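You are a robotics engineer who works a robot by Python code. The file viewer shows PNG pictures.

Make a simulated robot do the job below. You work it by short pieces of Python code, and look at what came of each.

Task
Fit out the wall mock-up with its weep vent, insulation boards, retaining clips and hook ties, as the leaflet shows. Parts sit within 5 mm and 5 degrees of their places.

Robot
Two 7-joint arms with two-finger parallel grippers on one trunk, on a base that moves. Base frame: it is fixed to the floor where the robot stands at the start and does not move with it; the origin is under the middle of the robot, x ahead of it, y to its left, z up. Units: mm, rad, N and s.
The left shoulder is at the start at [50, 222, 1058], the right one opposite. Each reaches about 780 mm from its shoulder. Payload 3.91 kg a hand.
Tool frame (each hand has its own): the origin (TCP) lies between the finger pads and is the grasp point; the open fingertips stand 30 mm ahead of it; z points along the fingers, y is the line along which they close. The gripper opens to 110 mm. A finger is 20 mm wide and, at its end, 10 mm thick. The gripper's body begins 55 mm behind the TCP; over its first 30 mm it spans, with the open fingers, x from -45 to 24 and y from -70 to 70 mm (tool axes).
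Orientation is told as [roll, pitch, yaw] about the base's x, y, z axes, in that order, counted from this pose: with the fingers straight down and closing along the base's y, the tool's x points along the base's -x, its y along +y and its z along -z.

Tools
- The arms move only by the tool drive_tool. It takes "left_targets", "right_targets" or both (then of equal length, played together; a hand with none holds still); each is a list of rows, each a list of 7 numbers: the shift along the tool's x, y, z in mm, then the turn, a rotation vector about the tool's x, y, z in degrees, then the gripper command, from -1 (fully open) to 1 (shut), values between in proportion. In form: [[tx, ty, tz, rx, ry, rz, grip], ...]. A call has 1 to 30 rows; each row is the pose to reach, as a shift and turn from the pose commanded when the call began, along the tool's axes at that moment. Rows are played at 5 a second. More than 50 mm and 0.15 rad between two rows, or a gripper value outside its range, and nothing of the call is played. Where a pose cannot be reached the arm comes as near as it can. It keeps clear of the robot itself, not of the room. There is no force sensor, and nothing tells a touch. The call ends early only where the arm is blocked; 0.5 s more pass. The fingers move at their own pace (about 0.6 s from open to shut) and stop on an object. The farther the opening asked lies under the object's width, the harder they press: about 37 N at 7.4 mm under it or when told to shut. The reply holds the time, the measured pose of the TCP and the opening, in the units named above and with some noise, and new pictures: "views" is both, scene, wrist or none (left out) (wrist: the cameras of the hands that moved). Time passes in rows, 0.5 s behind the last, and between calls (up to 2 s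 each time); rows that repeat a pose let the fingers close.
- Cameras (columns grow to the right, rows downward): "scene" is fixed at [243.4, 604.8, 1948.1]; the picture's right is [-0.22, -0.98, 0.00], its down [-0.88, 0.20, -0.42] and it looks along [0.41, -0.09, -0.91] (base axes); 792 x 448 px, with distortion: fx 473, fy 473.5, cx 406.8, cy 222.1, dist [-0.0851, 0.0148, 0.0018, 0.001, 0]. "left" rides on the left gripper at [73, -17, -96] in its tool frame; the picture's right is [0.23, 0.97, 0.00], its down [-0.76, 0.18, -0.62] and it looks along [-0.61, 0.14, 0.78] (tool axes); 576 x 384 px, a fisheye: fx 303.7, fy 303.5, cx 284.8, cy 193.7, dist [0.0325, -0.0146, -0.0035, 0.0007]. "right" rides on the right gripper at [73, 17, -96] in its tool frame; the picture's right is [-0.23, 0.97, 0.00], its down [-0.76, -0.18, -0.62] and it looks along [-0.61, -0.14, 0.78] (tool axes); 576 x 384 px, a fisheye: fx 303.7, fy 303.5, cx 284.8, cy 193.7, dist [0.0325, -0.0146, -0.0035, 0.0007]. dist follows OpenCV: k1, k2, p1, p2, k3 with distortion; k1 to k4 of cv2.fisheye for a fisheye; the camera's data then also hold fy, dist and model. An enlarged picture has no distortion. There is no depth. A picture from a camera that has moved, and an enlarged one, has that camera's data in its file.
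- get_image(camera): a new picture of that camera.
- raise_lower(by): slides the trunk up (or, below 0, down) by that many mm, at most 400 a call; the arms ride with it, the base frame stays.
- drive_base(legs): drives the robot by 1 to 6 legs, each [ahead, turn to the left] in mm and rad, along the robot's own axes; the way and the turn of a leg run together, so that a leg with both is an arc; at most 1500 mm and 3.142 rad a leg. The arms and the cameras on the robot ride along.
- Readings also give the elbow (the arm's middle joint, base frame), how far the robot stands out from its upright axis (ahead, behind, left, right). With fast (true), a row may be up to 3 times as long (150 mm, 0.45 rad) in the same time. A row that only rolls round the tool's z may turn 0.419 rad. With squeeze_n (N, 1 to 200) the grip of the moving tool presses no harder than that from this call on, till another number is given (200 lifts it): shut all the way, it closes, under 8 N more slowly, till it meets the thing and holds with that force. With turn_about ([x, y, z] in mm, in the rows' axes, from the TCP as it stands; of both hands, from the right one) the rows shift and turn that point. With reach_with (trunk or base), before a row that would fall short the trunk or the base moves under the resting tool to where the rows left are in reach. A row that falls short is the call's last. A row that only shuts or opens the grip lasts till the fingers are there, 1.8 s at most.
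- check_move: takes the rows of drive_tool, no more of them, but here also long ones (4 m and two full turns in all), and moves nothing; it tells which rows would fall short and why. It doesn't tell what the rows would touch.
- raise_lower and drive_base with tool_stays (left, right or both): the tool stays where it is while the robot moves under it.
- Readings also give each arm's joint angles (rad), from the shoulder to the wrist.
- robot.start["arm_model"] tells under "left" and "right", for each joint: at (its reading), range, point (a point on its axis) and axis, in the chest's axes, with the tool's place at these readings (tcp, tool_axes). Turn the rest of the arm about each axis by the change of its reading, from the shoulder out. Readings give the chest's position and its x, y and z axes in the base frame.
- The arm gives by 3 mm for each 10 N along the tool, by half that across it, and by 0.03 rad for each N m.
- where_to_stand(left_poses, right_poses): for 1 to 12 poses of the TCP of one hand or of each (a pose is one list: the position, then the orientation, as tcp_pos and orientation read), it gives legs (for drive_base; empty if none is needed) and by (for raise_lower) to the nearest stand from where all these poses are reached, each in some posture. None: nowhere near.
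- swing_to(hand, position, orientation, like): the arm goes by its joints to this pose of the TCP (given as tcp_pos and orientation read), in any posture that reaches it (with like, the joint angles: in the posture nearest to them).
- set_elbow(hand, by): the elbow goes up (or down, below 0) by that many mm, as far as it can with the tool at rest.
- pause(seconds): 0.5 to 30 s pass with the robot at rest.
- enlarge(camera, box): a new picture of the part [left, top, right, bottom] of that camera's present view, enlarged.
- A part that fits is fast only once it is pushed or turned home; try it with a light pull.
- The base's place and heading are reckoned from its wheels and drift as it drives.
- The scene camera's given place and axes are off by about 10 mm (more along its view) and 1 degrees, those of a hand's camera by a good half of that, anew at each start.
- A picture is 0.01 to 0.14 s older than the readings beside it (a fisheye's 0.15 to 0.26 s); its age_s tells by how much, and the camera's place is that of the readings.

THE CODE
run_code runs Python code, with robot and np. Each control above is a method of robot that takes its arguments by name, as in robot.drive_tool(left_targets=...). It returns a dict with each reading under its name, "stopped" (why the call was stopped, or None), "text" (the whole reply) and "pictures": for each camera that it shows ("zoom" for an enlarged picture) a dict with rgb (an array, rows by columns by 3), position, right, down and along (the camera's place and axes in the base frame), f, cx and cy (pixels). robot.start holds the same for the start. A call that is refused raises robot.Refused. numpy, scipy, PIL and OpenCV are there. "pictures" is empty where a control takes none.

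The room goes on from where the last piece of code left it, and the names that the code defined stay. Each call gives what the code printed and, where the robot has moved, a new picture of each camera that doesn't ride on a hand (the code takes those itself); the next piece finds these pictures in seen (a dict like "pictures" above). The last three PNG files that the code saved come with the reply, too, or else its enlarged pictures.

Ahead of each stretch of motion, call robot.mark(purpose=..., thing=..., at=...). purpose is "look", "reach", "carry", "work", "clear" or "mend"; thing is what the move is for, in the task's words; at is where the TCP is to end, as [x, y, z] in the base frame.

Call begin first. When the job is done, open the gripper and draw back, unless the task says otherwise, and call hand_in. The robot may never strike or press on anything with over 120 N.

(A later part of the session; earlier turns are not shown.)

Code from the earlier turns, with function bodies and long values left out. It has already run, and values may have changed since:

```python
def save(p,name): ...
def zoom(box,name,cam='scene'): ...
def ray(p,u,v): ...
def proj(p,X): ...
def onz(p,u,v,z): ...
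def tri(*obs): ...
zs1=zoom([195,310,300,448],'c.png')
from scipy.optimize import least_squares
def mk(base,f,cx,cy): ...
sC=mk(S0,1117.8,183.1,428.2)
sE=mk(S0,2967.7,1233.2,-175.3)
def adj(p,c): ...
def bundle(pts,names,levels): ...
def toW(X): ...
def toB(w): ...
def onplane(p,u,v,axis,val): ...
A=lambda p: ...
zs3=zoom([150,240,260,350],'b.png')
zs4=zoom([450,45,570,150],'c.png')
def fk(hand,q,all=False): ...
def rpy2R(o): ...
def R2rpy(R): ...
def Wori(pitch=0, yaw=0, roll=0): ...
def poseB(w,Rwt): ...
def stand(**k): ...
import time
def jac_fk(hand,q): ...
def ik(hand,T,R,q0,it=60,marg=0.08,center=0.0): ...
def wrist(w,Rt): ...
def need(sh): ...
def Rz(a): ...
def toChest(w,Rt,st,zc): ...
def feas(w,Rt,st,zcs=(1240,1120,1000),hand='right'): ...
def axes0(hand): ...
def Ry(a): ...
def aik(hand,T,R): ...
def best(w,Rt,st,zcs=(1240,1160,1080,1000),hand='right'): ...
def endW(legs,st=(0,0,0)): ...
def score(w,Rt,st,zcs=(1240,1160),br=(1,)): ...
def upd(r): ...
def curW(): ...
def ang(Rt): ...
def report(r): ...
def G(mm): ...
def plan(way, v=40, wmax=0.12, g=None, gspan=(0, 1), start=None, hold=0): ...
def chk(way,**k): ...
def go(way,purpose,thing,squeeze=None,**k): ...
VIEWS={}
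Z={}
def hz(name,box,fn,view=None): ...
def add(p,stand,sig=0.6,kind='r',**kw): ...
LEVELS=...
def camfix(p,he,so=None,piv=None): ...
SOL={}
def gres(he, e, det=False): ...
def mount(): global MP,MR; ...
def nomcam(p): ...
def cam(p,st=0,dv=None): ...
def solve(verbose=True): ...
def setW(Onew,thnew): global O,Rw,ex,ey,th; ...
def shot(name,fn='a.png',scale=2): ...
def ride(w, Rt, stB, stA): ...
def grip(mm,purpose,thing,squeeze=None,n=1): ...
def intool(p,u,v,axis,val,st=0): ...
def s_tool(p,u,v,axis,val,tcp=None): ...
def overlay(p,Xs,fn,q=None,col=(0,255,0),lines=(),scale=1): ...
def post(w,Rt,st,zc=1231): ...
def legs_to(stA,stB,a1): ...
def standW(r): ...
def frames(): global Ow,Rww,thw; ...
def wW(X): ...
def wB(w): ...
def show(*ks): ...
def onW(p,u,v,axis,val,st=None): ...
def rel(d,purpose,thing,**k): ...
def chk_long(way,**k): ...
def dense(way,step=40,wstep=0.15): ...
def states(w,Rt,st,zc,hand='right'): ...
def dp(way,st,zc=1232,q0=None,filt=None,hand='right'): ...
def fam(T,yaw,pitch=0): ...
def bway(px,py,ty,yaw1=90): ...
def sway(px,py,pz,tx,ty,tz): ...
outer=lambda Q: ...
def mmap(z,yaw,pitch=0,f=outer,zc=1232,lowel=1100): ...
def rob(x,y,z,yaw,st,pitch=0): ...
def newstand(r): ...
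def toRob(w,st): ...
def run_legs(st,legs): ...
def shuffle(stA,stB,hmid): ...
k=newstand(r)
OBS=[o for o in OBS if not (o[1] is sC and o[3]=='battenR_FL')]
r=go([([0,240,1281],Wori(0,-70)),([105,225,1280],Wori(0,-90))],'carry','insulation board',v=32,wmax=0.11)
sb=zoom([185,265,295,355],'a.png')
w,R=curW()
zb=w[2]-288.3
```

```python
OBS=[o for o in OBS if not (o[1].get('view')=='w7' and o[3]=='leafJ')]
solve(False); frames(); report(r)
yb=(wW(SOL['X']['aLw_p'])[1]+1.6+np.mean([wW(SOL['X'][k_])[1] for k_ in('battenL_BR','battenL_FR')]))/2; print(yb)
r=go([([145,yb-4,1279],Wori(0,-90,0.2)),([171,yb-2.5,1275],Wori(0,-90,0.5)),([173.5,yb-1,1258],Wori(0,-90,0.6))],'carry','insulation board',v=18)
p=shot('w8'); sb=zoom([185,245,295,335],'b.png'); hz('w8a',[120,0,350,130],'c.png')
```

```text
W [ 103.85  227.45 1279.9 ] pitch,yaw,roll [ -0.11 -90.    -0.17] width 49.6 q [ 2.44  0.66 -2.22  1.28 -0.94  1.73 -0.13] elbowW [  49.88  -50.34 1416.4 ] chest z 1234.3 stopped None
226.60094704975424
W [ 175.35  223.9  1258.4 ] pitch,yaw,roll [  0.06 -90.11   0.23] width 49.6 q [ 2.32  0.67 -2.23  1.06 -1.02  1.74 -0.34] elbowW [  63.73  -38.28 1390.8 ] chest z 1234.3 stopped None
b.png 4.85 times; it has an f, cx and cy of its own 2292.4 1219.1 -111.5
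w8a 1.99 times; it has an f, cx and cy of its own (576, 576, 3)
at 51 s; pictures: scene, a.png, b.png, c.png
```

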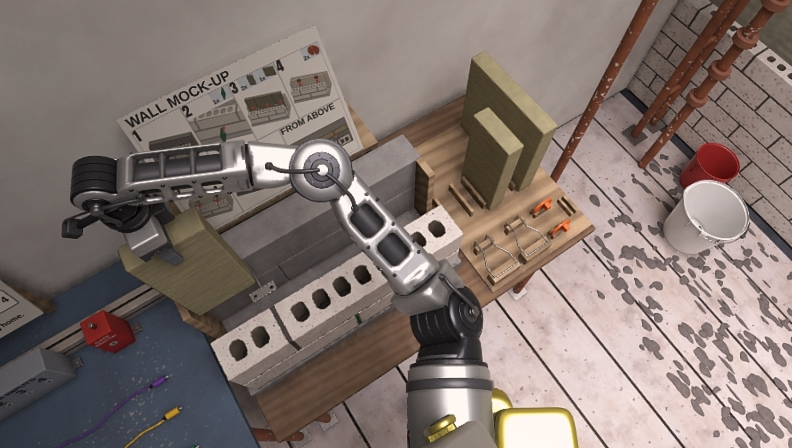

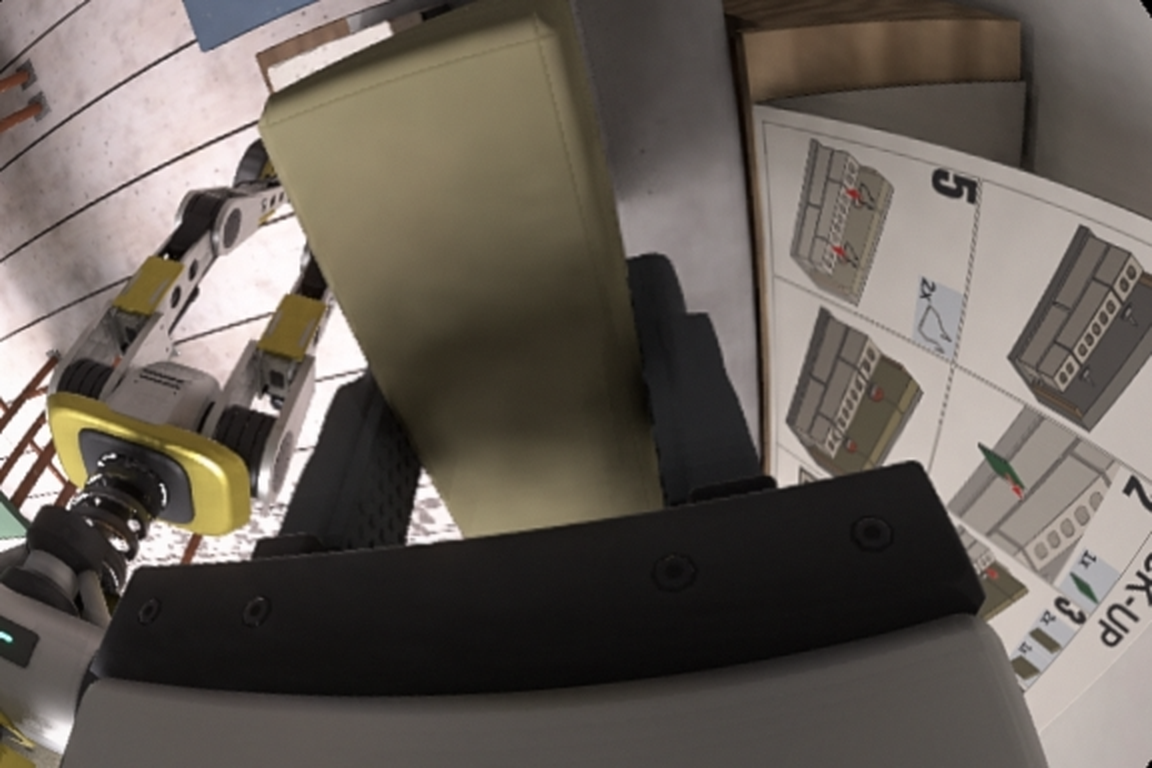

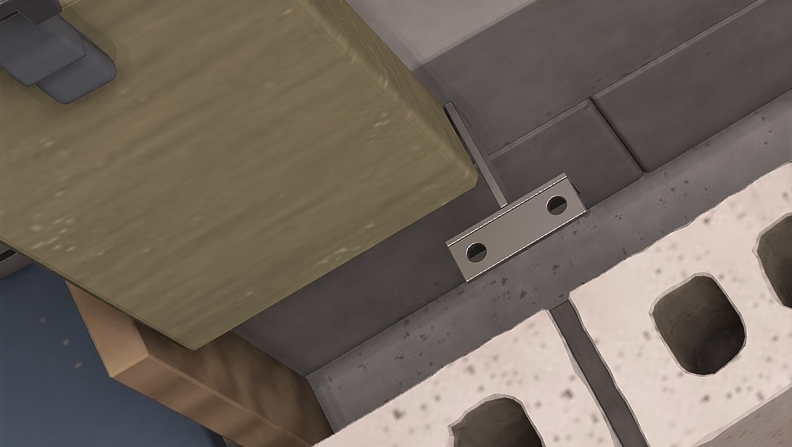

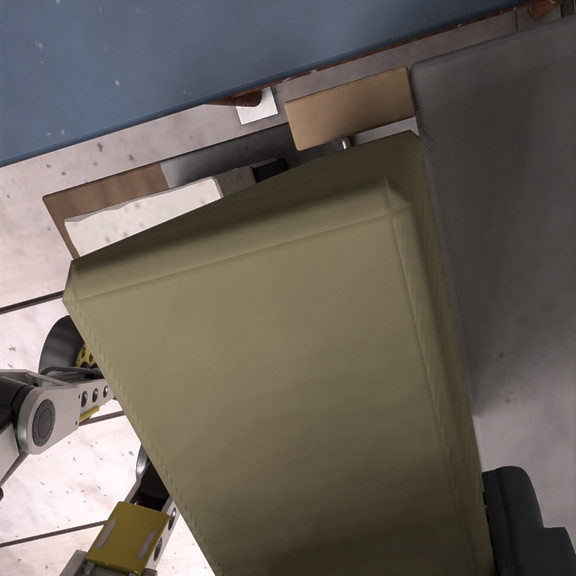

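```python
w,R=curW(); zb=w[2]-288.3
print('scene foot',onW(sb,195,350,2,zb+1.5),onW(sb,473,187,2,zb+1.5),onW(sb,478,176,2,zb+3),'right back',onW(sb,443,109,2,zb+2),'web',onW(sb,447,104,2,962),onW(sb,500,208,2,962))
print('hand foot',onW('w8a',408,130,2,zb+2),onW('w8a',340,150,2,zb+2),onW('w8a',305,162,2,zb+2),'batten',onW('w8a',414,116,2,1009),onW('w8a',297,151,2,1009), 'leaf edge',onW('w8a',424,135,2,1009))
print('top face edge',intool(Z['w8a'],385,176,2,-7),intool(Z['w8a'],72,260,2,-7))
```

```text
scene foot [152.32 292.23 971.6 ] [152.79 158.75 971.6 ] [155.56 154.46 973.1 ] right back [193.67 153.99 972.1 ] web [199.78 152.47 962.  ] [141.37 153.93 962.  ]
hand foot [196.4  293.99 972.1 ] [160.81 294.04 972.1 ] [141.81 293.39 972.1 ] batten [ 200.65  298.66 1009.  ] [ 145.34  298.64 1009.  ] leaf edge [ 203.48  291.1  1009.  ]
top face edge [70.32 20.55 -7.  ] [ 70.84 -21.93  -7.  ]
at 51 s; pictures: none, as the robot has not moved
```

```python
def relc(ds,Rc,purpose,thing,Rn=None,**k):
    # shifts in the wall frame, from the commanded orientation Rc (kept, or changed to Rn)
    w,_=curW(); ds=np.atleast_2d(ds)
    return go([(w+d,Rc if Rn is None else Rn) for d in ds],purpose,thing,start=(w,Rc),**k)
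Rc=Wori(0,-90,0.6)
r=relc([[-0.3,1.9,-5],[-0.5,1.9,-40],[-0.8,1.9,-183]],Rc,'carry','insulation board',v=20)
p=shot('w9'); sb=zoom([165,245,295,345],'b.png'); hz('w9a',[120,0,350,130],'c.png')
```

```text
W [ 173.81  224.96 1074.8 ] pitch,yaw,roll [  0.06 -90.06   0.4 ] width 49.6 q [ 1.99  0.85 -2.14  1.35 -1.26  1.4  -0.18] elbowW [ 103.49  -49.04 1306.9 ] chest z 1232.5 stopped None
b.png 4.34 times; it has an f, cx and cy of its own 2053.8 1180.4 -99.8
w9a 1.99 times; it has an f, cx and cy of its own (576, 576, 3)
at 53 s; pictures: scene, a.png, b.png, c.png
```

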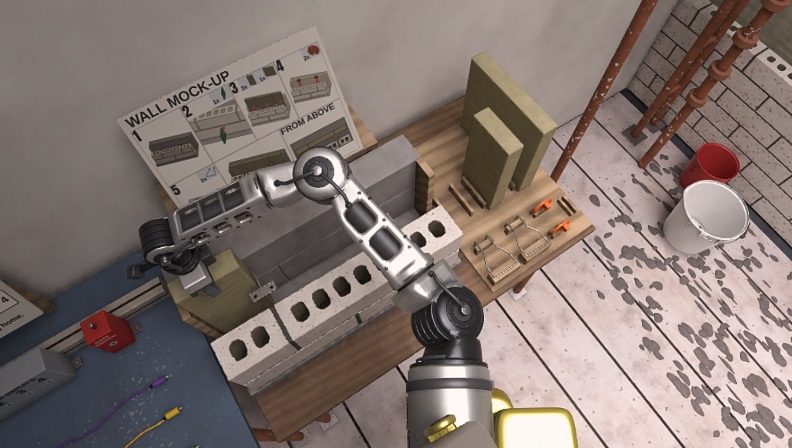

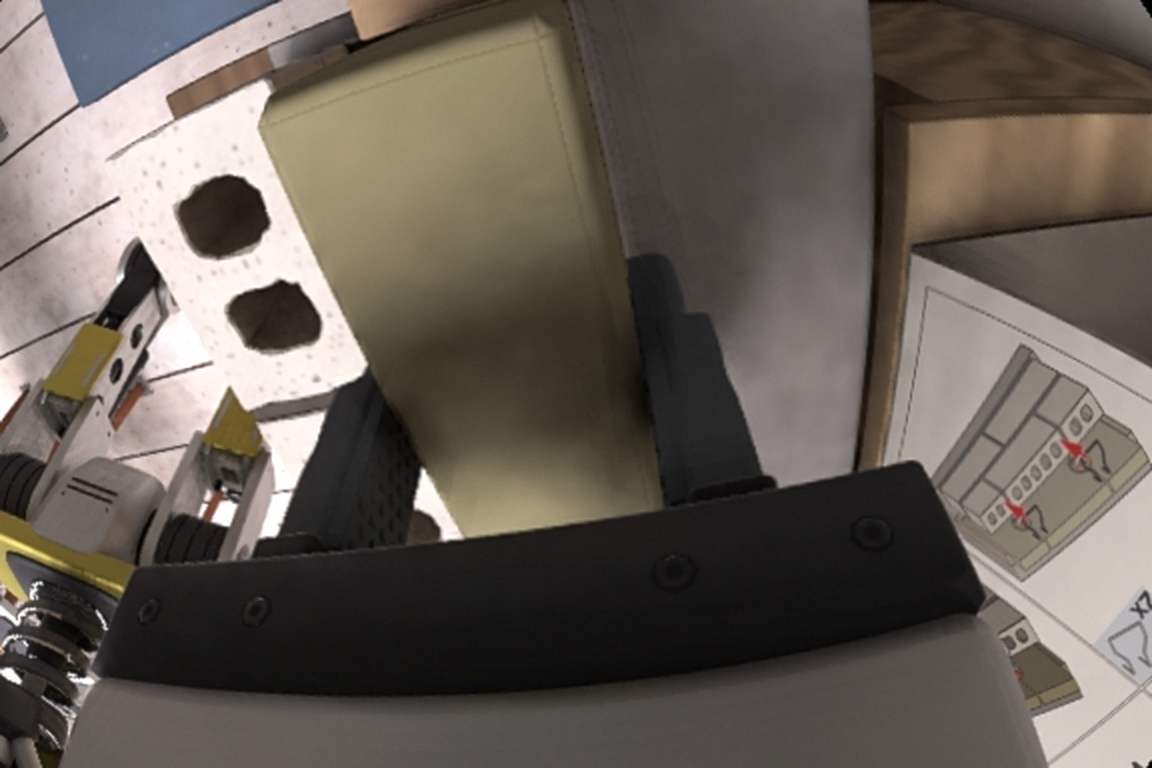

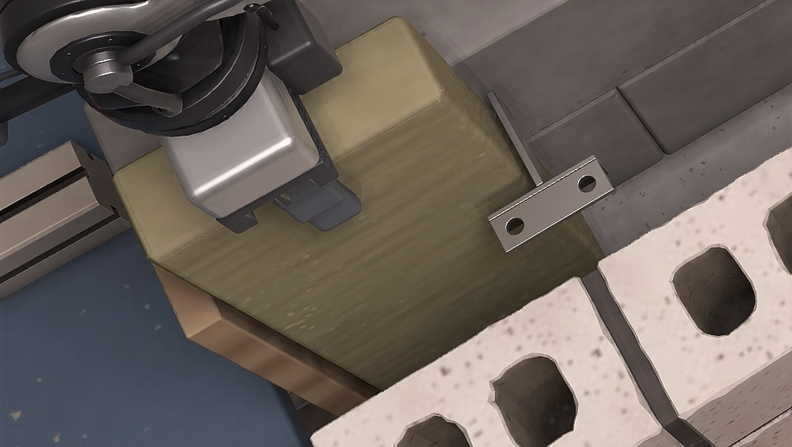

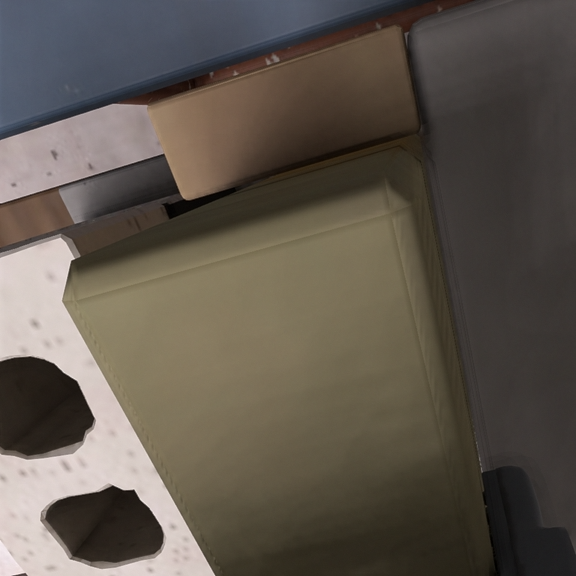

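```python
r=relc([[0,0,-28]],Rc,'carry','insulation board',v=7)
p=shot('w10'); sb=zoom([165,245,295,345],'b.png')
```

```text
W [ 174.33  226.15 1047.4 ] pitch,yaw,roll [  0.06 -90.     0.57] width 49.6 q [ 1.94  0.85 -2.14  1.36 -1.28  1.34 -0.17] elbowW [ 105.6   -49.65 1295.9 ] chest z 1232.5 stopped None
b.png 4.34 times; it has an f, cx and cy of its own 2053.8 1180.4 -99.8
at 55 s; pictures: scene, a.png, b.png
```

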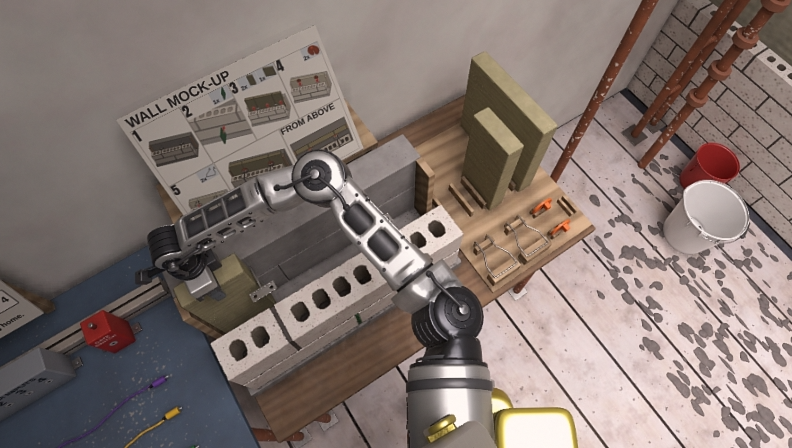

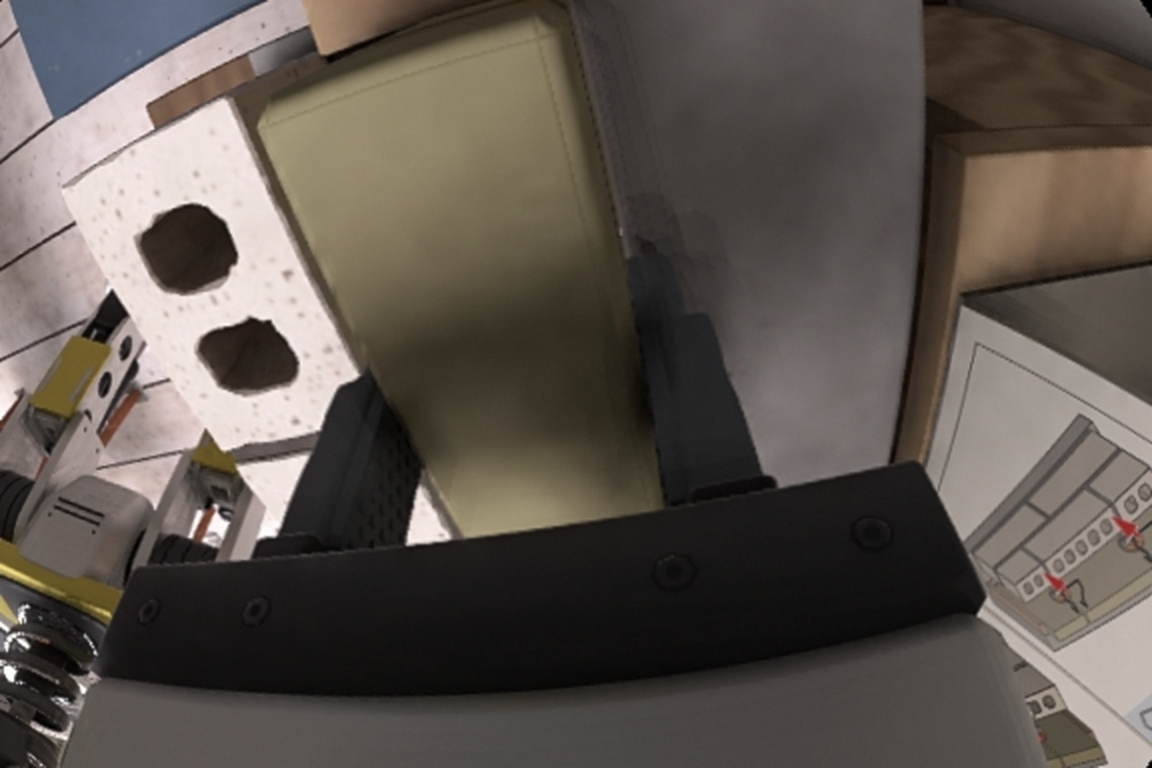

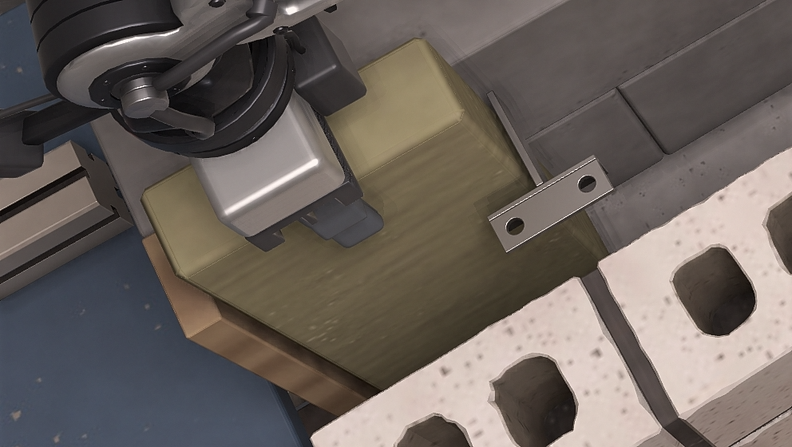

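```python
r=grip(80,'clear','insulation board')
stA=standW(r)
w,R=curW()
up=rob(480,-350,1135,-178,stA); print(up[0],ang(up[1]))
r=go([(w+[0,0,50],Wori(0,-90)),up],'clear','insulation board',v=30)
p=shot('w11'); sb=zoom([165,235,295,335],'b.png')
for SA in [(-336,-155,4),(-336,-170,8),(-330,-180,12)]:
    SB=SA[:2]+(25,)
    wR=[([153,-504,1100],Wori(0,180)),([153,-504,1015],Wori(0,180)),([153,-504,1060],Wori(0,180)),([100,-450,1280],Wori(0,-160)),([70,-330,1280],Wori(0,-110)),([100,-223,1280],Wori(0,-90)),([174,-226,1270],Wori(0,-90)),([174,-226,1048],Wori(0,-90)),([174,-226,1130],Wori(0,-90))]
    wC=[([229,-612,1100],Wori(0,180)),([229,-612,1015],Wori(0,180)),([229,-612,1060],Wori(0,180)),([150,-540,1200],Wori(0,-170)),([90,-500,1280],Wori(0,-130)),([70,-400,1280],Wori(0,-95)),([70,-200,1280],Wori(0,-90))]
    wC2=[ride(w_,R_,SB,SA) for w_,R_ in [([90,0,1280],Wori(0,-90)),([174,0,1270],Wori(0,-90)),([174,0,1048],Wori(0,-90))]]
    print(SA); chk_long([ride(w_,R_,SA,stA) for w_,R_ in wR+wC+wC2])
    chk_long([ride(w_,R_,SA,stA) for w_,R_ in wC+[([90,0,1280],Wori(0,-90)),([174,0,1270],Wori(0,-90)),([174,0,1048],Wori(0,-90))]])
```

```text
W [ 174.31  224.57 1047.3 ] pitch,yaw,roll [  0.06 -90.     0.46] width 79.6 q [ 1.94  0.85 -2.14  1.36 -1.28  1.34 -0.17] elbowW [ 105.6   -49.65 1295.9 ] chest z 1232.5 stopped None
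[ 159.75  190.2  1135.  ] [  -0.   -121.32    0.  ]
W [ 160.16  190.94 1134.5 ] pitch,yaw,roll [  -0.34 -121.23    0.06] width 79.6 q [ 2.18  0.95 -2.15  1.5  -1.23  1.52  0.4 ] elbowW [ 102.06  -93.68 1329.1 ] chest z 1233.4 stopped None
b.png 4.35 times; it has an f, cx and cy of its own 2059.2 1181.8 -56.1
(-336, -155, 4)
every row is in reach
right hand would fall short: row 9, 10 (row 9: the arm would meet the robot's body; short by 84.0 mm and 0.0 rad; another posture of the arm reaches the last pose; with reach_with the robot looks for a place from which the rows are in reach)
(-336, -170, 8)
every row is in reach
right hand would fall short: row 9, 10 (row 9: the arm would meet the robot's body; short by 73.0 mm and 0.0 rad; another posture of the arm reaches the last pose; with reach_with the robot looks for a place from which the rows are in reach)
(-330, -180, 12)
every row is in reach
right hand would fall short: row 9, 10 (row 9: the arm would meet the robot's body; short by 43.0 mm and 0.0 rad; another posture of the arm reaches the last pose; with reach_with the robot looks for a place from which the rows are in reach)
at 57 s; pictures: scene, a.png, b.png
```

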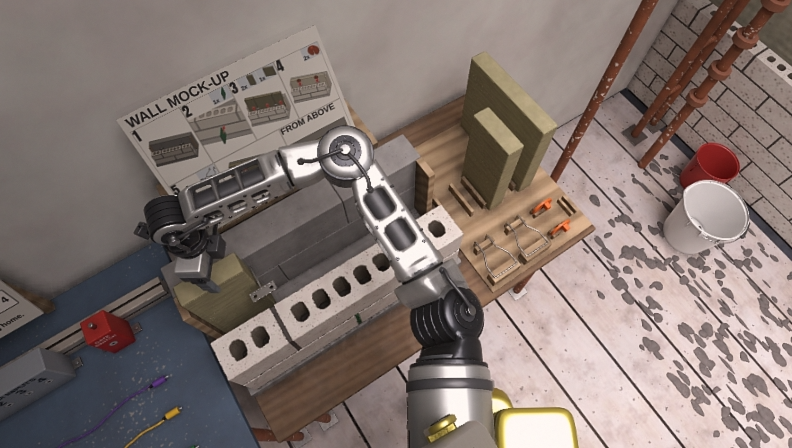

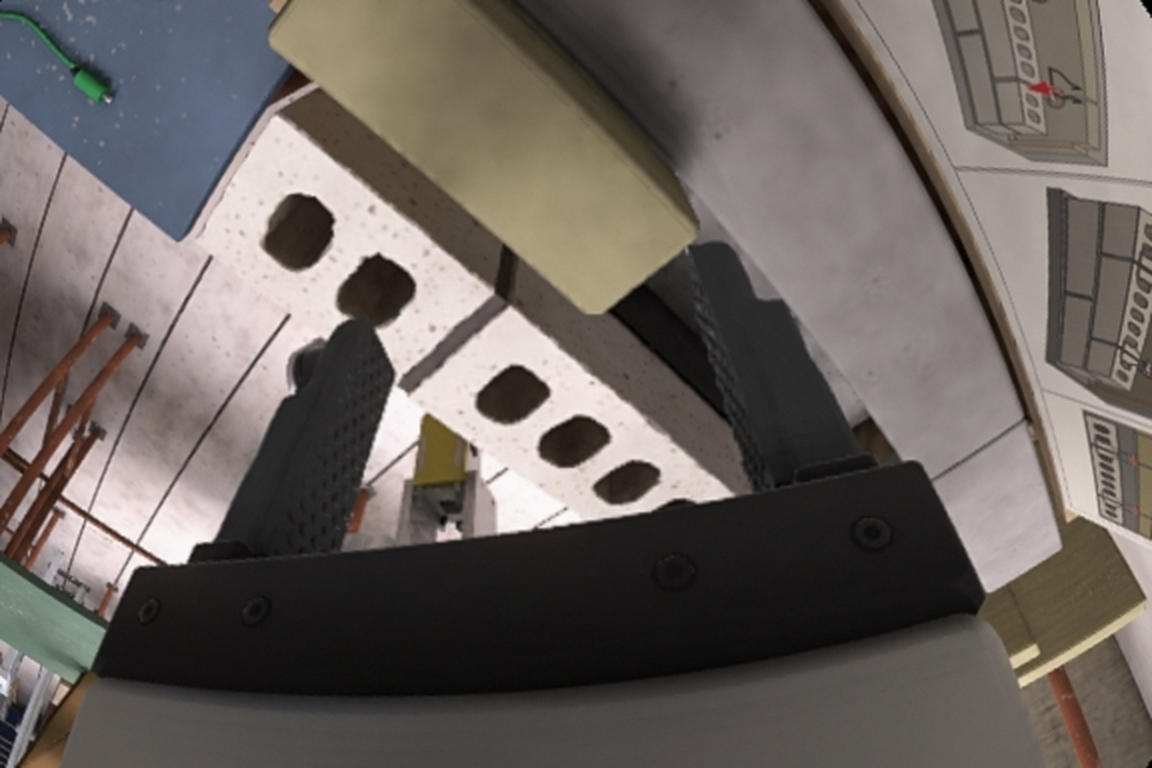

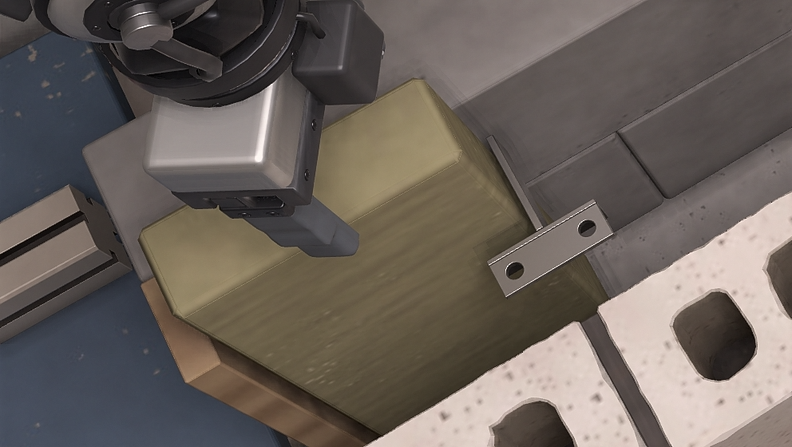

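```python
print('left board top',onW(sb,172,315,2,1057),onW(sb,462,152,2,1057),onW(sb,139,235,2,1057),onW(sb,420,79,2,1057))
stA=standW(r); SA=np.array([-338,-160,5.])
def unshuffle(stA,stB,hmid):
    mkl=lambda x:[[float(x[0]),float(np.radians(hmid-stA[2]))],[0.0,float(np.radians(stB[2]+4-hmid))],[float(x[1]),float(np.radians(-4))]]
    x=least_squares(lambda x:run_legs(stA,mkl(x))[-1][:2]-stB[:2],[-150,100]).x; return mkl(x)
legs=unshuffle(stA,SA,70); print(legs,run_legs(stA,legs))
robot.mark(purpose='reach',thing='insulation board',at=[float(x) for x in toB(ride(*curW(),stA,SA)[0])])
r=robot.drive_base(legs=legs); upd(r); report(r); print(standW(r)); p=shot('x1')
```

```text
left board top [ 154.93  297.13 1057.  ] [ 153.77  155.84 1057.  ] [ 198.24  295.62 1057.  ] [ 197.68  156.87 1057.  ]
[[-177.66723149036855, 0.2325253392842042], [0.0, -1.064650843716541], [138.97007511098278, -0.06981317007977318]] [array([-475.91, -176.93,   70.  ]), array([-475.91, -176.93,    9.  ]), array([-338., -160.,    5.])]
W [ 176.68 -445.08 1132.7 ] pitch,yaw,roll [  -0.06 -170.79    0.4 ] width 79.6 q [ 2.17  0.95 -2.15  1.5  -1.23  1.53  0.4 ] elbowW [ -76.88 -581.52 1330.1 ] chest z 1233.2 stopped None
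[-344.04 -157.76    7.29]
at 62 s; pictures: scene, a.png
```

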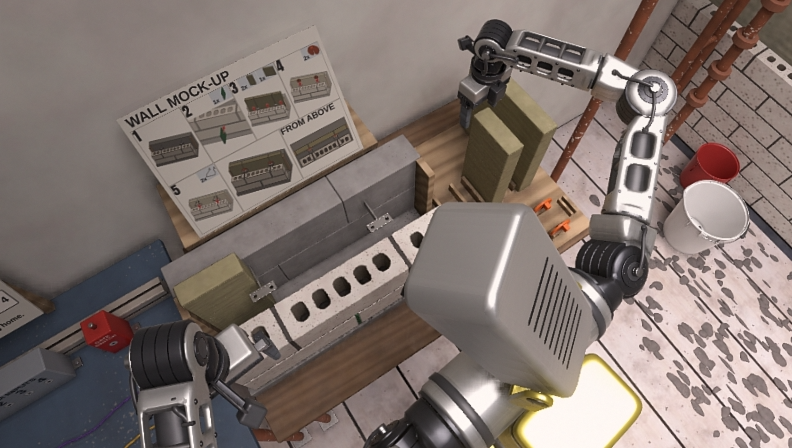

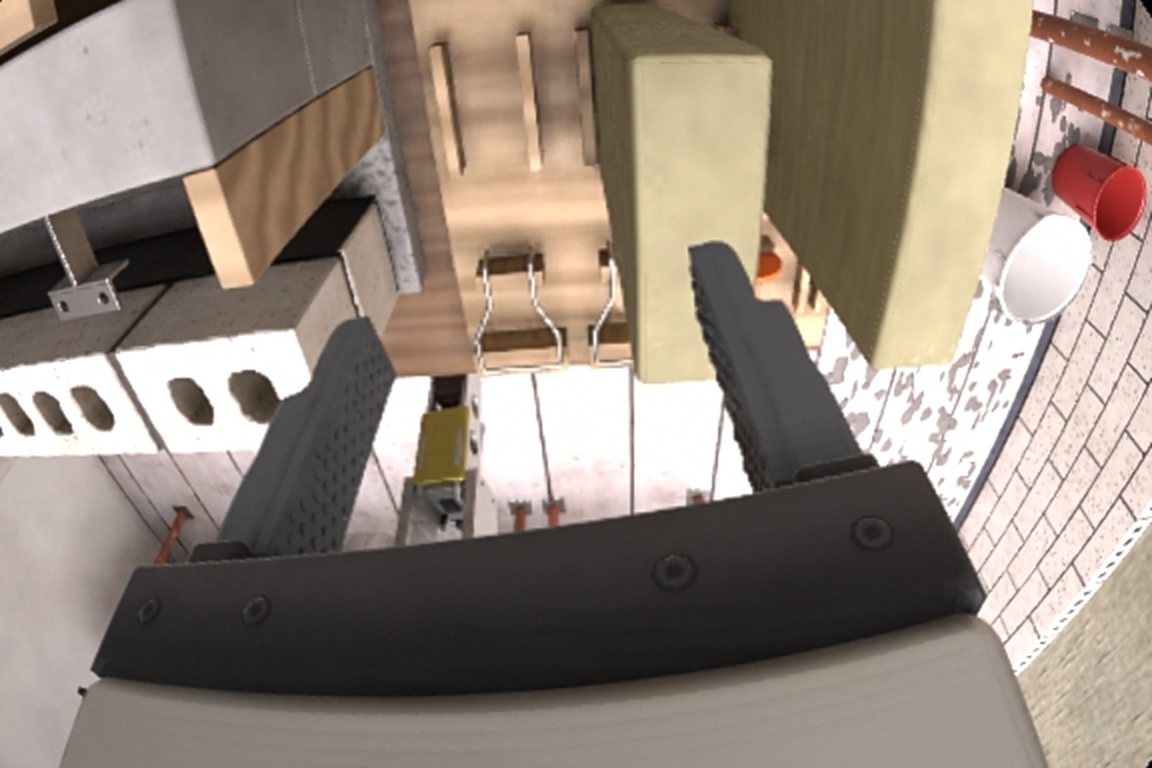

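```python
hz('x1a',[15,70,160,190],'a.png'); hz('x1b',[225,10,400,200],'b.png'); hz('x1c',[400,0,530,200],'c.png')
```

```text
x1a 2.17 times; it has an f, cx and cy of its own (576, 576, 3)
x1b 2.55 times; it has an f, cx and cy of its own (576, 576, 3)
x1c 1.86 times; it has an f, cx and cy of its own (576, 576, 3)
at 62 s; pictures: a.png, b.png, c.png
```

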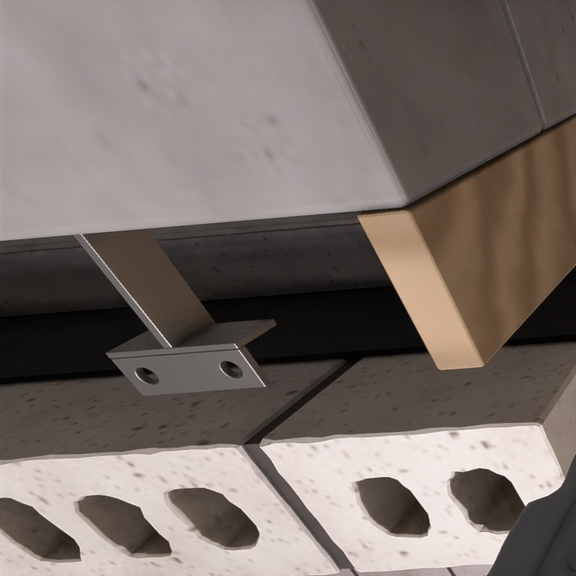

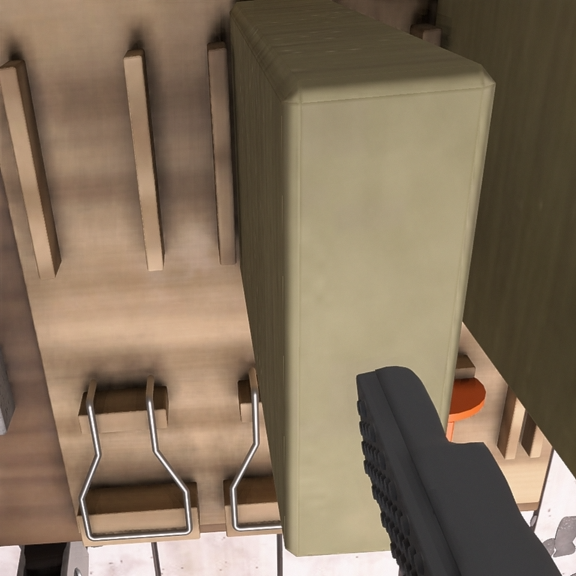

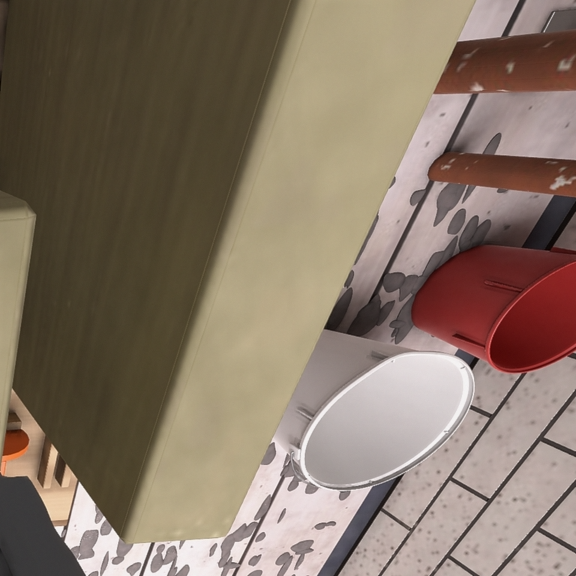

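```python
k=newstand(r)
add('x1a',k,sig=0.5,aRh_l=(147,375),aRh_r=(231,369),aR_bl=(106,353),aR_br=(236,344),aR_fr=(266,386),aR_fl=(140,395),aRw_p=(168,346))
add('x1a',k,sig=0.8,battenR_BL=(358,217),battenR_BR=(410,209),battenR_FR=(483,367),battenR_FL=(438,369),jRbl=(243,445),jRbr=(259,443),brickBR=(541,424))
add('x1b',k,sig=0.8,tie1L=(88,537),tie1R=(189,531),tie1HookL=(89,401),tie1HookR=(149,398),tie2L=(236,528))
add('x1b',k,sig=1.2,b2FL=(293,555)); add('x1c',k,sig=1.2,b3FL=(127,542),b3FR=(226,536))
t0=time.time(); solve(); frames(); print(time.time()-t0); report(r); print(standW(r))
show('b2FL','b2FR','b3FL','b3FR','aRw_w','aRw_p','battenR_BL','battenR_FL','aRh_l','aRh_r')
print('b2 top flat corners',[onW('x1b',u,v,2,1026) for u,v in [(302,103),(482,88),(302,552)]],'sides',[onW('x1b',u,v,2,1023) for u,v in [(283,100),(495,85),(284,545),(445,440),(390,82)]])
print('b3',[onW(zs4,u,v,2,1025) for u,v in [(234,62),(289,33),(591,340),(531,377)]])
```

```text
cost 81.5 n 220 scene [-9.75 -2.91 16.52  0.15  0.44 -0.56] left [-5.6   1.56  2.58 -0.22 -0.25  0.08] hand [ 8.49 -3.05 -4.9  -0.29  0.49  0.23] sd [0.24 0.41 0.76 0.07 0.08 0.06] stands {1: array([-0.35, -0.39,  0.74]), 2: array([-0.62,  6.28,  0.48]), 3: array([-4.07,  6.77,  1.14]), 4: array([-4.4 ,  7.43,  0.84])}
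worst [('r', 'r0', 'tie1HookR', 1.8), ('r', 'r0', 'brickBR', 2.1), ('s', None, 'battenL_FL', 1.9), ('r', 'v1', 'tie2R', 2.0), ('r', 'v1', 'tie1L', 1.8), ('s', None, 'b3FL', 2.1), ('r', 'v6', 'brickFR', 1.7), ('r', 'v6', 'jRl', 1.9), ('r', 'v6', 'jRr', 1.7), ('r', 'w2', 'tie1L', 2.0), ('r', 'w2', 'tie2R', 1.6), ('r', 'x1', 'tie1L', 2.8), ('r', 'x1', 'tie1HookL', 1.7), ('r', 'x1', 'b3FL', 1.8)]
9.969098091125488
W [ 172.71 -447.74 1132.7 ] pitch,yaw,roll [  -0.06 -171.07    0.4 ] width 79.6 q [ 2.17  0.95 -2.15  1.5  -1.23  1.53  0.4 ] elbowW [ -81.51 -582.95 1330.1 ] chest z 1233.2 stopped None
[-346.6  -157.9     7.01]
b2FL [  84.96 -484.01 1024.95] [1.29 1.2  0.8 ]
b2FR [  86.06 -531.33 1024.84] [1.46 1.34 0.82]
b3FL [  84.5  -593.23 1024.42] [1.49 1.39 0.81]
b3FR [  85.66 -639.91 1024.49] [1.37 1.33 0.81]
aRw_w [ 200.21 -151.92  961.55] [1.57 1.45 0.83]
aRw_p [ 141.61 -151.9   961.38] [1.46 1.39 0.75]
battenR_BL [ 199.15 -299.61 1009.37] [1.36 1.36 0.81]
battenR_FL [ 144.25 -299.06 1009.3 ] [1.26 1.26 0.75]
aRh_l [ 128.75 -131.79  961.31] [1.5  1.41 0.76]
aRh_r [ 128.62 -171.61  961.37] [1.41 1.35 0.75]
b2 top flat corners [array([ 220.21, -486.05, 1026.  ]), array([ 220.17, -527.29, 1026.  ]), array([  87.26, -487.48, 1026.  ])] sides [array([ 220.69, -481.95, 1023.  ]), array([ 220.08, -531.18, 1023.  ]), array([  88.42, -481.69, 1023.  ]), array([ 125.48, -531.52, 1023.  ]), array([ 222.49, -506.72, 1023.  ])]
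b3 [array([ 375.18, -594.31, 1025.  ]), array([ 375.37, -638.33, 1025.  ]), array([  86.67, -641.25, 1025.  ]), array([  85.94, -594.62, 1025.  ])]
at 62 s; pictures: none, as the robot has not moved
```

```python
r=go([([155,-504,1075],Wori(0,180)),([153.7,-506.6,1014.5],Wori(0,180))],'reach','insulation board',v=25)
p=shot('x2'); hz('x2a',[120,0,350,130],'b.png'); hz('x2b',[180,120,380,290],'c.png')
```

```text
W [ 153.52 -507.78 1016.2 ] pitch,yaw,roll [ -0.23 179.77   0.  ] width 79.6 q [ 1.9   1.16 -2.11  1.57 -1.44  1.33  0.48] elbowW [-107.3  -618.76 1269.3 ] chest z 1235.3 stopped None
x2a 1.99 times; it has an f, cx and cy of its own (576, 576, 3)
x2b 2.70 times; it has an f, cx and cy of its own (576, 576, 3)
at 64 s; pictures: scene, a.png, b.png, c.png
```

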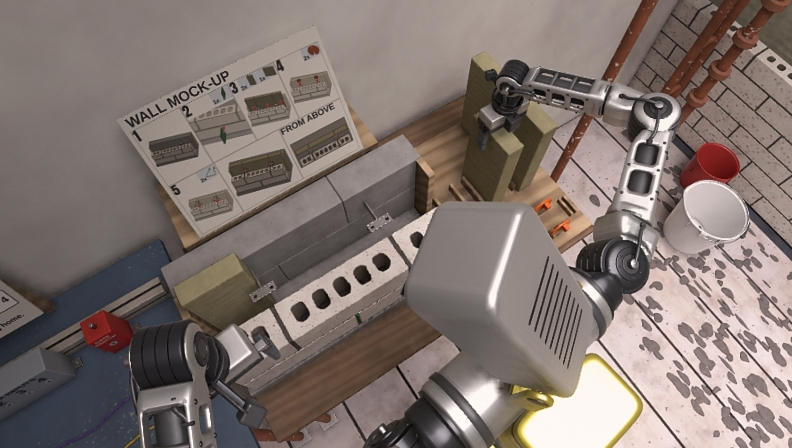

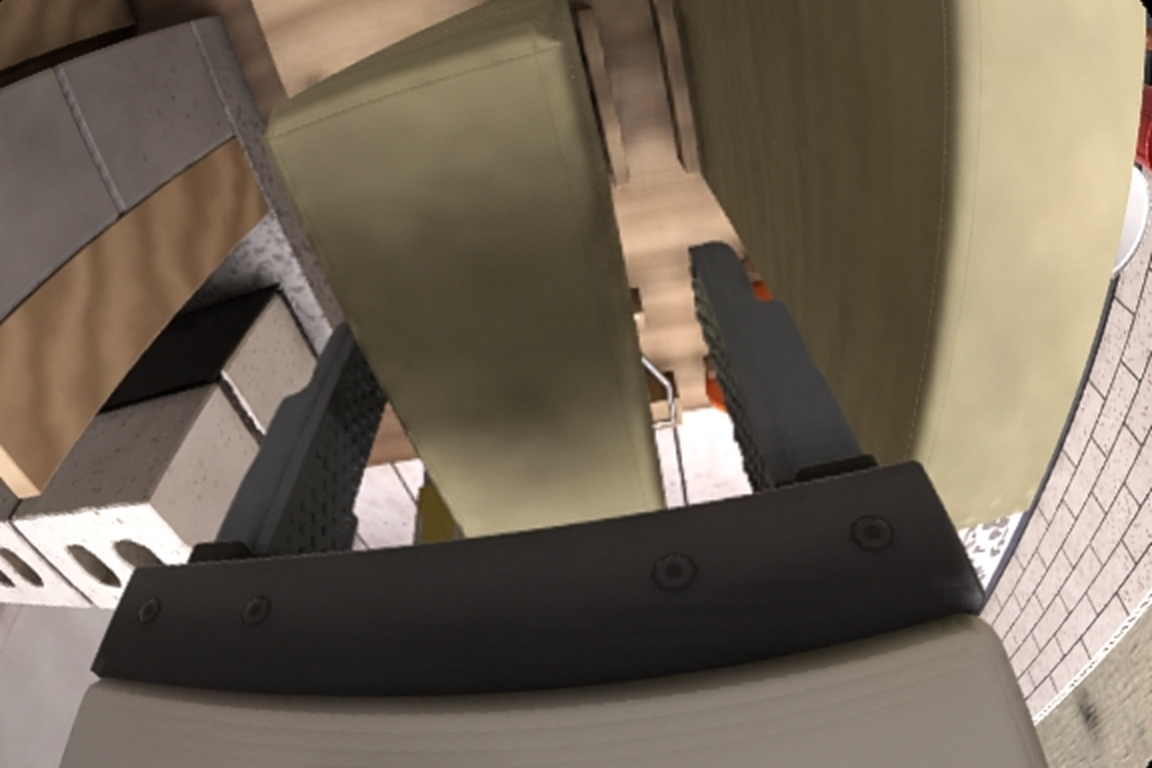

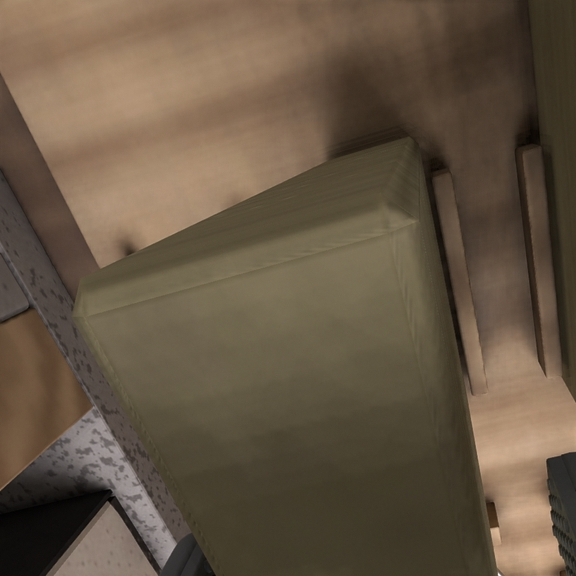

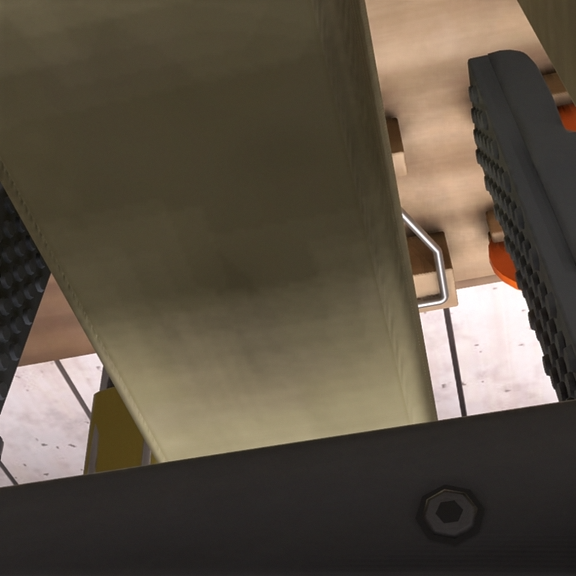

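```python
r=grip(0,'reach','insulation board')
w,R=curW(); zgrip=w[2]
way=[(w+[0,0,45],R),([115,-495,1185],Wori(0,-178)),([75,-440,1282],Wori(0,-150)),([62,-330,1282],Wori(0,-105)),([100,-228,1282],Wori(0,-90))]
rows=chk(way,v=36,wmax=0.11)
if 'every row' in robot.check_move(right_targets=rows)['text']:
    r=go(way,'carry','insulation board',v=36,wmax=0.11)
    p=shot('x3'); sb=zoom([350,150,470,260],'b.png'); hz('x3a',[255,0,430,150],'c.png')
```

```text
W [ 153.55 -508.   1016.1 ] pitch,yaw,roll [ -0.23 179.77   0.  ] width 49.6 q [ 1.9   1.16 -2.11  1.57 -1.44  1.33  0.48] elbowW [-107.3  -618.76 1269.3 ] chest z 1235.2 stopped None
22 rows: every row is in reach
W [ 100.83 -229.11 1282.6 ] pitch,yaw,roll [ -0.17 -89.99  -0.  ] width 49.6 q [ 2.23  0.5  -1.72  1.47 -1.01  1.8  -0.46] elbowW [ -39.28 -466.99 1398.1 ] chest z 1232.9 stopped None
b.png 4.05 times; it has an f, cx and cy of its own 1917.9 383.0 293.2
x3a 2.66 times; it has an f, cx and cy of its own (576, 576, 3)
at 70 s; pictures: scene, a.png, b.png, c.png
```

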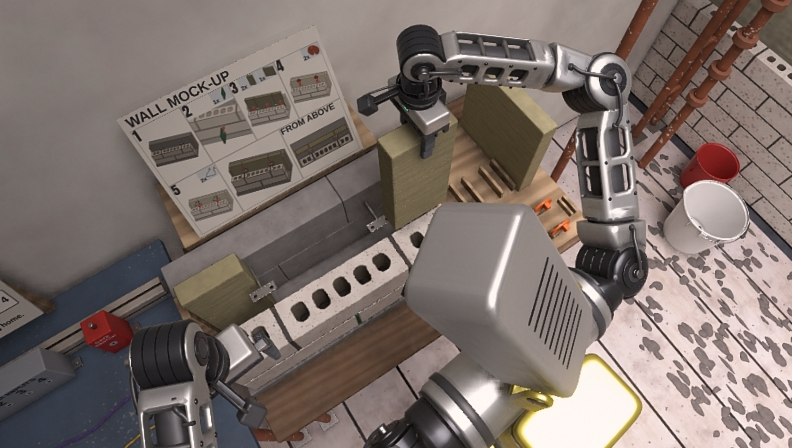

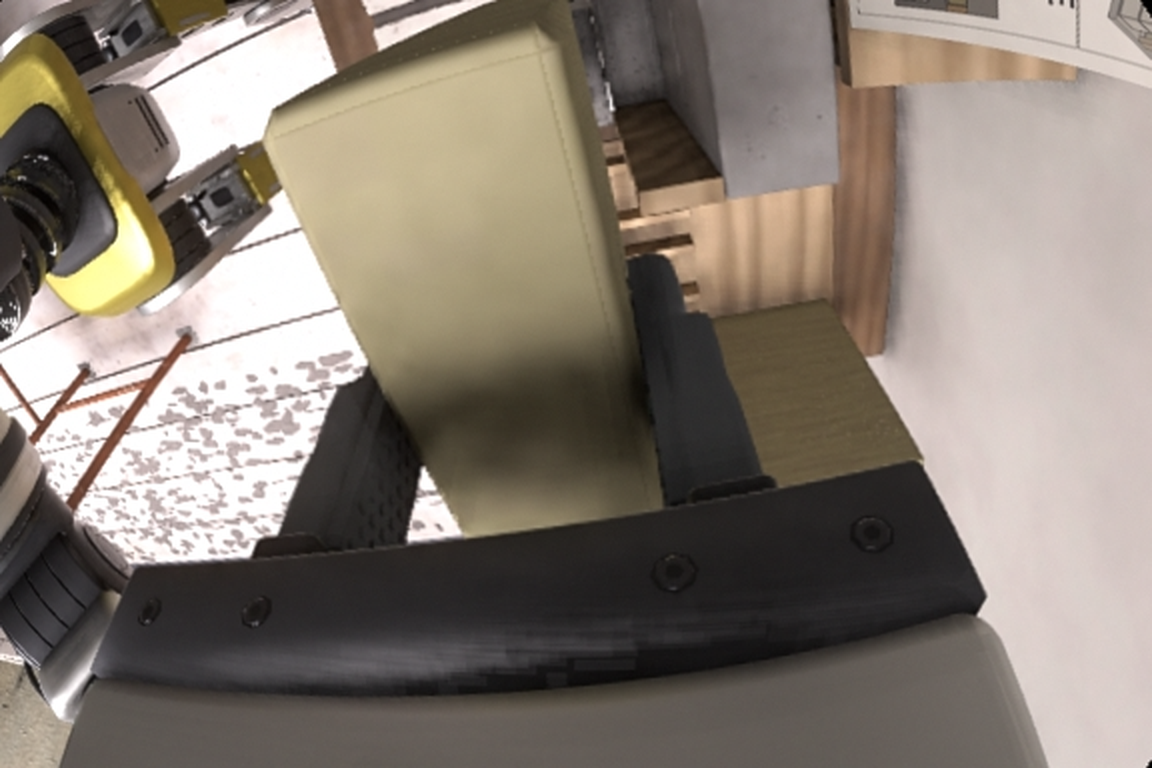

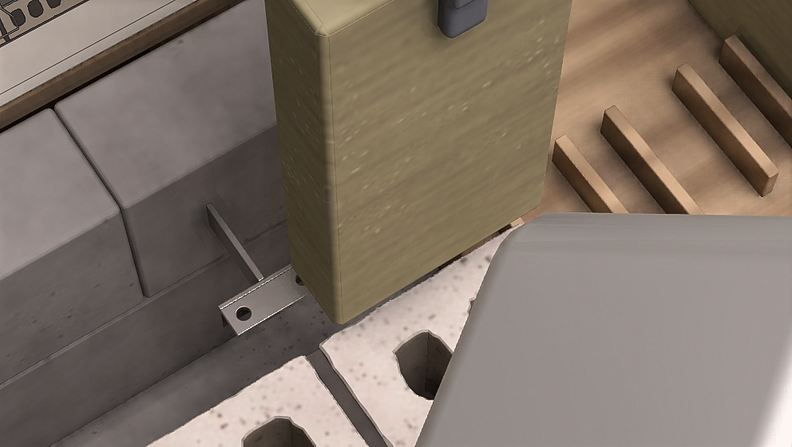

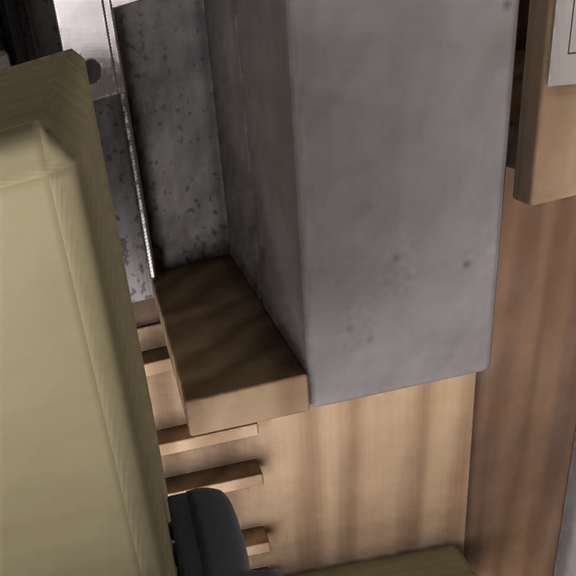

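```python
w,R=curW(); zb=w[2]-(zgrip-726.3); print(w,zb)
print('hand: foot left-back',onW('x3a',74,50,2,zb+2),onW('x3a',20,62,2,zb+2),onW('x3a',85,58,2,zb+3),'hole',onW('x3a',93,70,2,961.5),'plate corner',onW('x3a',124,93,2,961.5),'web',onW('x3a',114,7,2,961.5))
print('batten',[onW('x3a',u,v,2,1009.2) for u,v in [(186,400),(306,373),(308,410),(192,435)]],'leaf',onW('x3a',287,10,2,1009),onW('x3a',306,370,2,1009),'foot',onW('x3a',204,10,2,760),onW('x3a',229,250,2,760))
print('scene foot',onW(sb,342,324,2,zb+1),onW(sb,541,209,2,zb+1),onW(sb,333,322,2,zb+2),onW(sb,292,265,2,zb+2),'hole',onW(sb,243,313,2,961.5))
print('top end',intool(Z['x2a'],378,204,2,-5.5),intool(Z['x2a'],80,282,2,-5.5))
```

```text
[ 100.83 -229.11 1282.6 ] 992.7999999999998
hand: foot left-back [ 121.25 -160.34  994.8 ] [ 100.31 -159.24  994.8 ] [ 124.76 -163.6   995.8 ] hole [ 126.93 -169.15  961.5 ] plate corner [ 137.97 -179.71  961.5 ] web [ 139.67 -151.26  961.5 ]
batten [array([ 141.59, -297.28, 1009.2 ]), array([ 196.85, -297.38, 1009.2 ]), array([ 196.7, -315. , 1009.2]), array([ 141.81, -314.71, 1009.2 ])] leaf [ 198.18 -166.15 1009.  ] [ 196.97 -296.08 1009.  ] foot [ 197.89 -163.63  760.  ] [ 196.9  -296.11  760.  ]
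scene foot [  79.97 -167.95  993.8 ] [  77.73 -301.18  993.8 ] [  83.34 -164.23  994.8 ] [ 125.35 -163.92  994.8 ] hole [ 129.28 -131.48  961.5 ]
top end [68.25 19.68 -5.5 ] [ 68.85 -22.35  -5.5 ]
at 70 s; pictures: none, as the robot has not moved
```

```python
add('x3a',k,sig=0.5,aRh_r=(93,70),aR_br=(124,93))
add('x3a',k,sig=0.8,battenR_FL=(186,400),battenR_BL=(306,373),battenR_BR=(308,410),battenR_FR=(192,435))
Rc=Wori(0,-90,0.6)
r=go([(w+[40,8.5,-2],Wori(0,-90,0.2)),(w+[68,7.5,-6],Wori(0,-90,0.5)),(w+[71,5.7,-22],Rc)],'carry','insulation board',v=18)
p=shot('x4'); sb=zoom([350,140,470,250],'b.png'); hz('x4a',[120,0,350,130],'c.png')
```

```text
W [ 170.09 -221.75 1260.7 ] pitch,yaw,roll [  0.23 -90.05   0.17] width 49.6 q [ 2.13  0.37 -1.78  1.16 -1.09  1.78 -0.66] elbowW [ -16.84 -432.01 1380.4 ] chest z 1233.3 stopped None
b.png 4.05 times; it has an f, cx and cy of its own 1916.3 383.1 333.9
x4a 1.99 times; it has an f, cx and cy of its own (576, 576, 3)
at 73 s; pictures: scene, a.png, b.png, c.png
```

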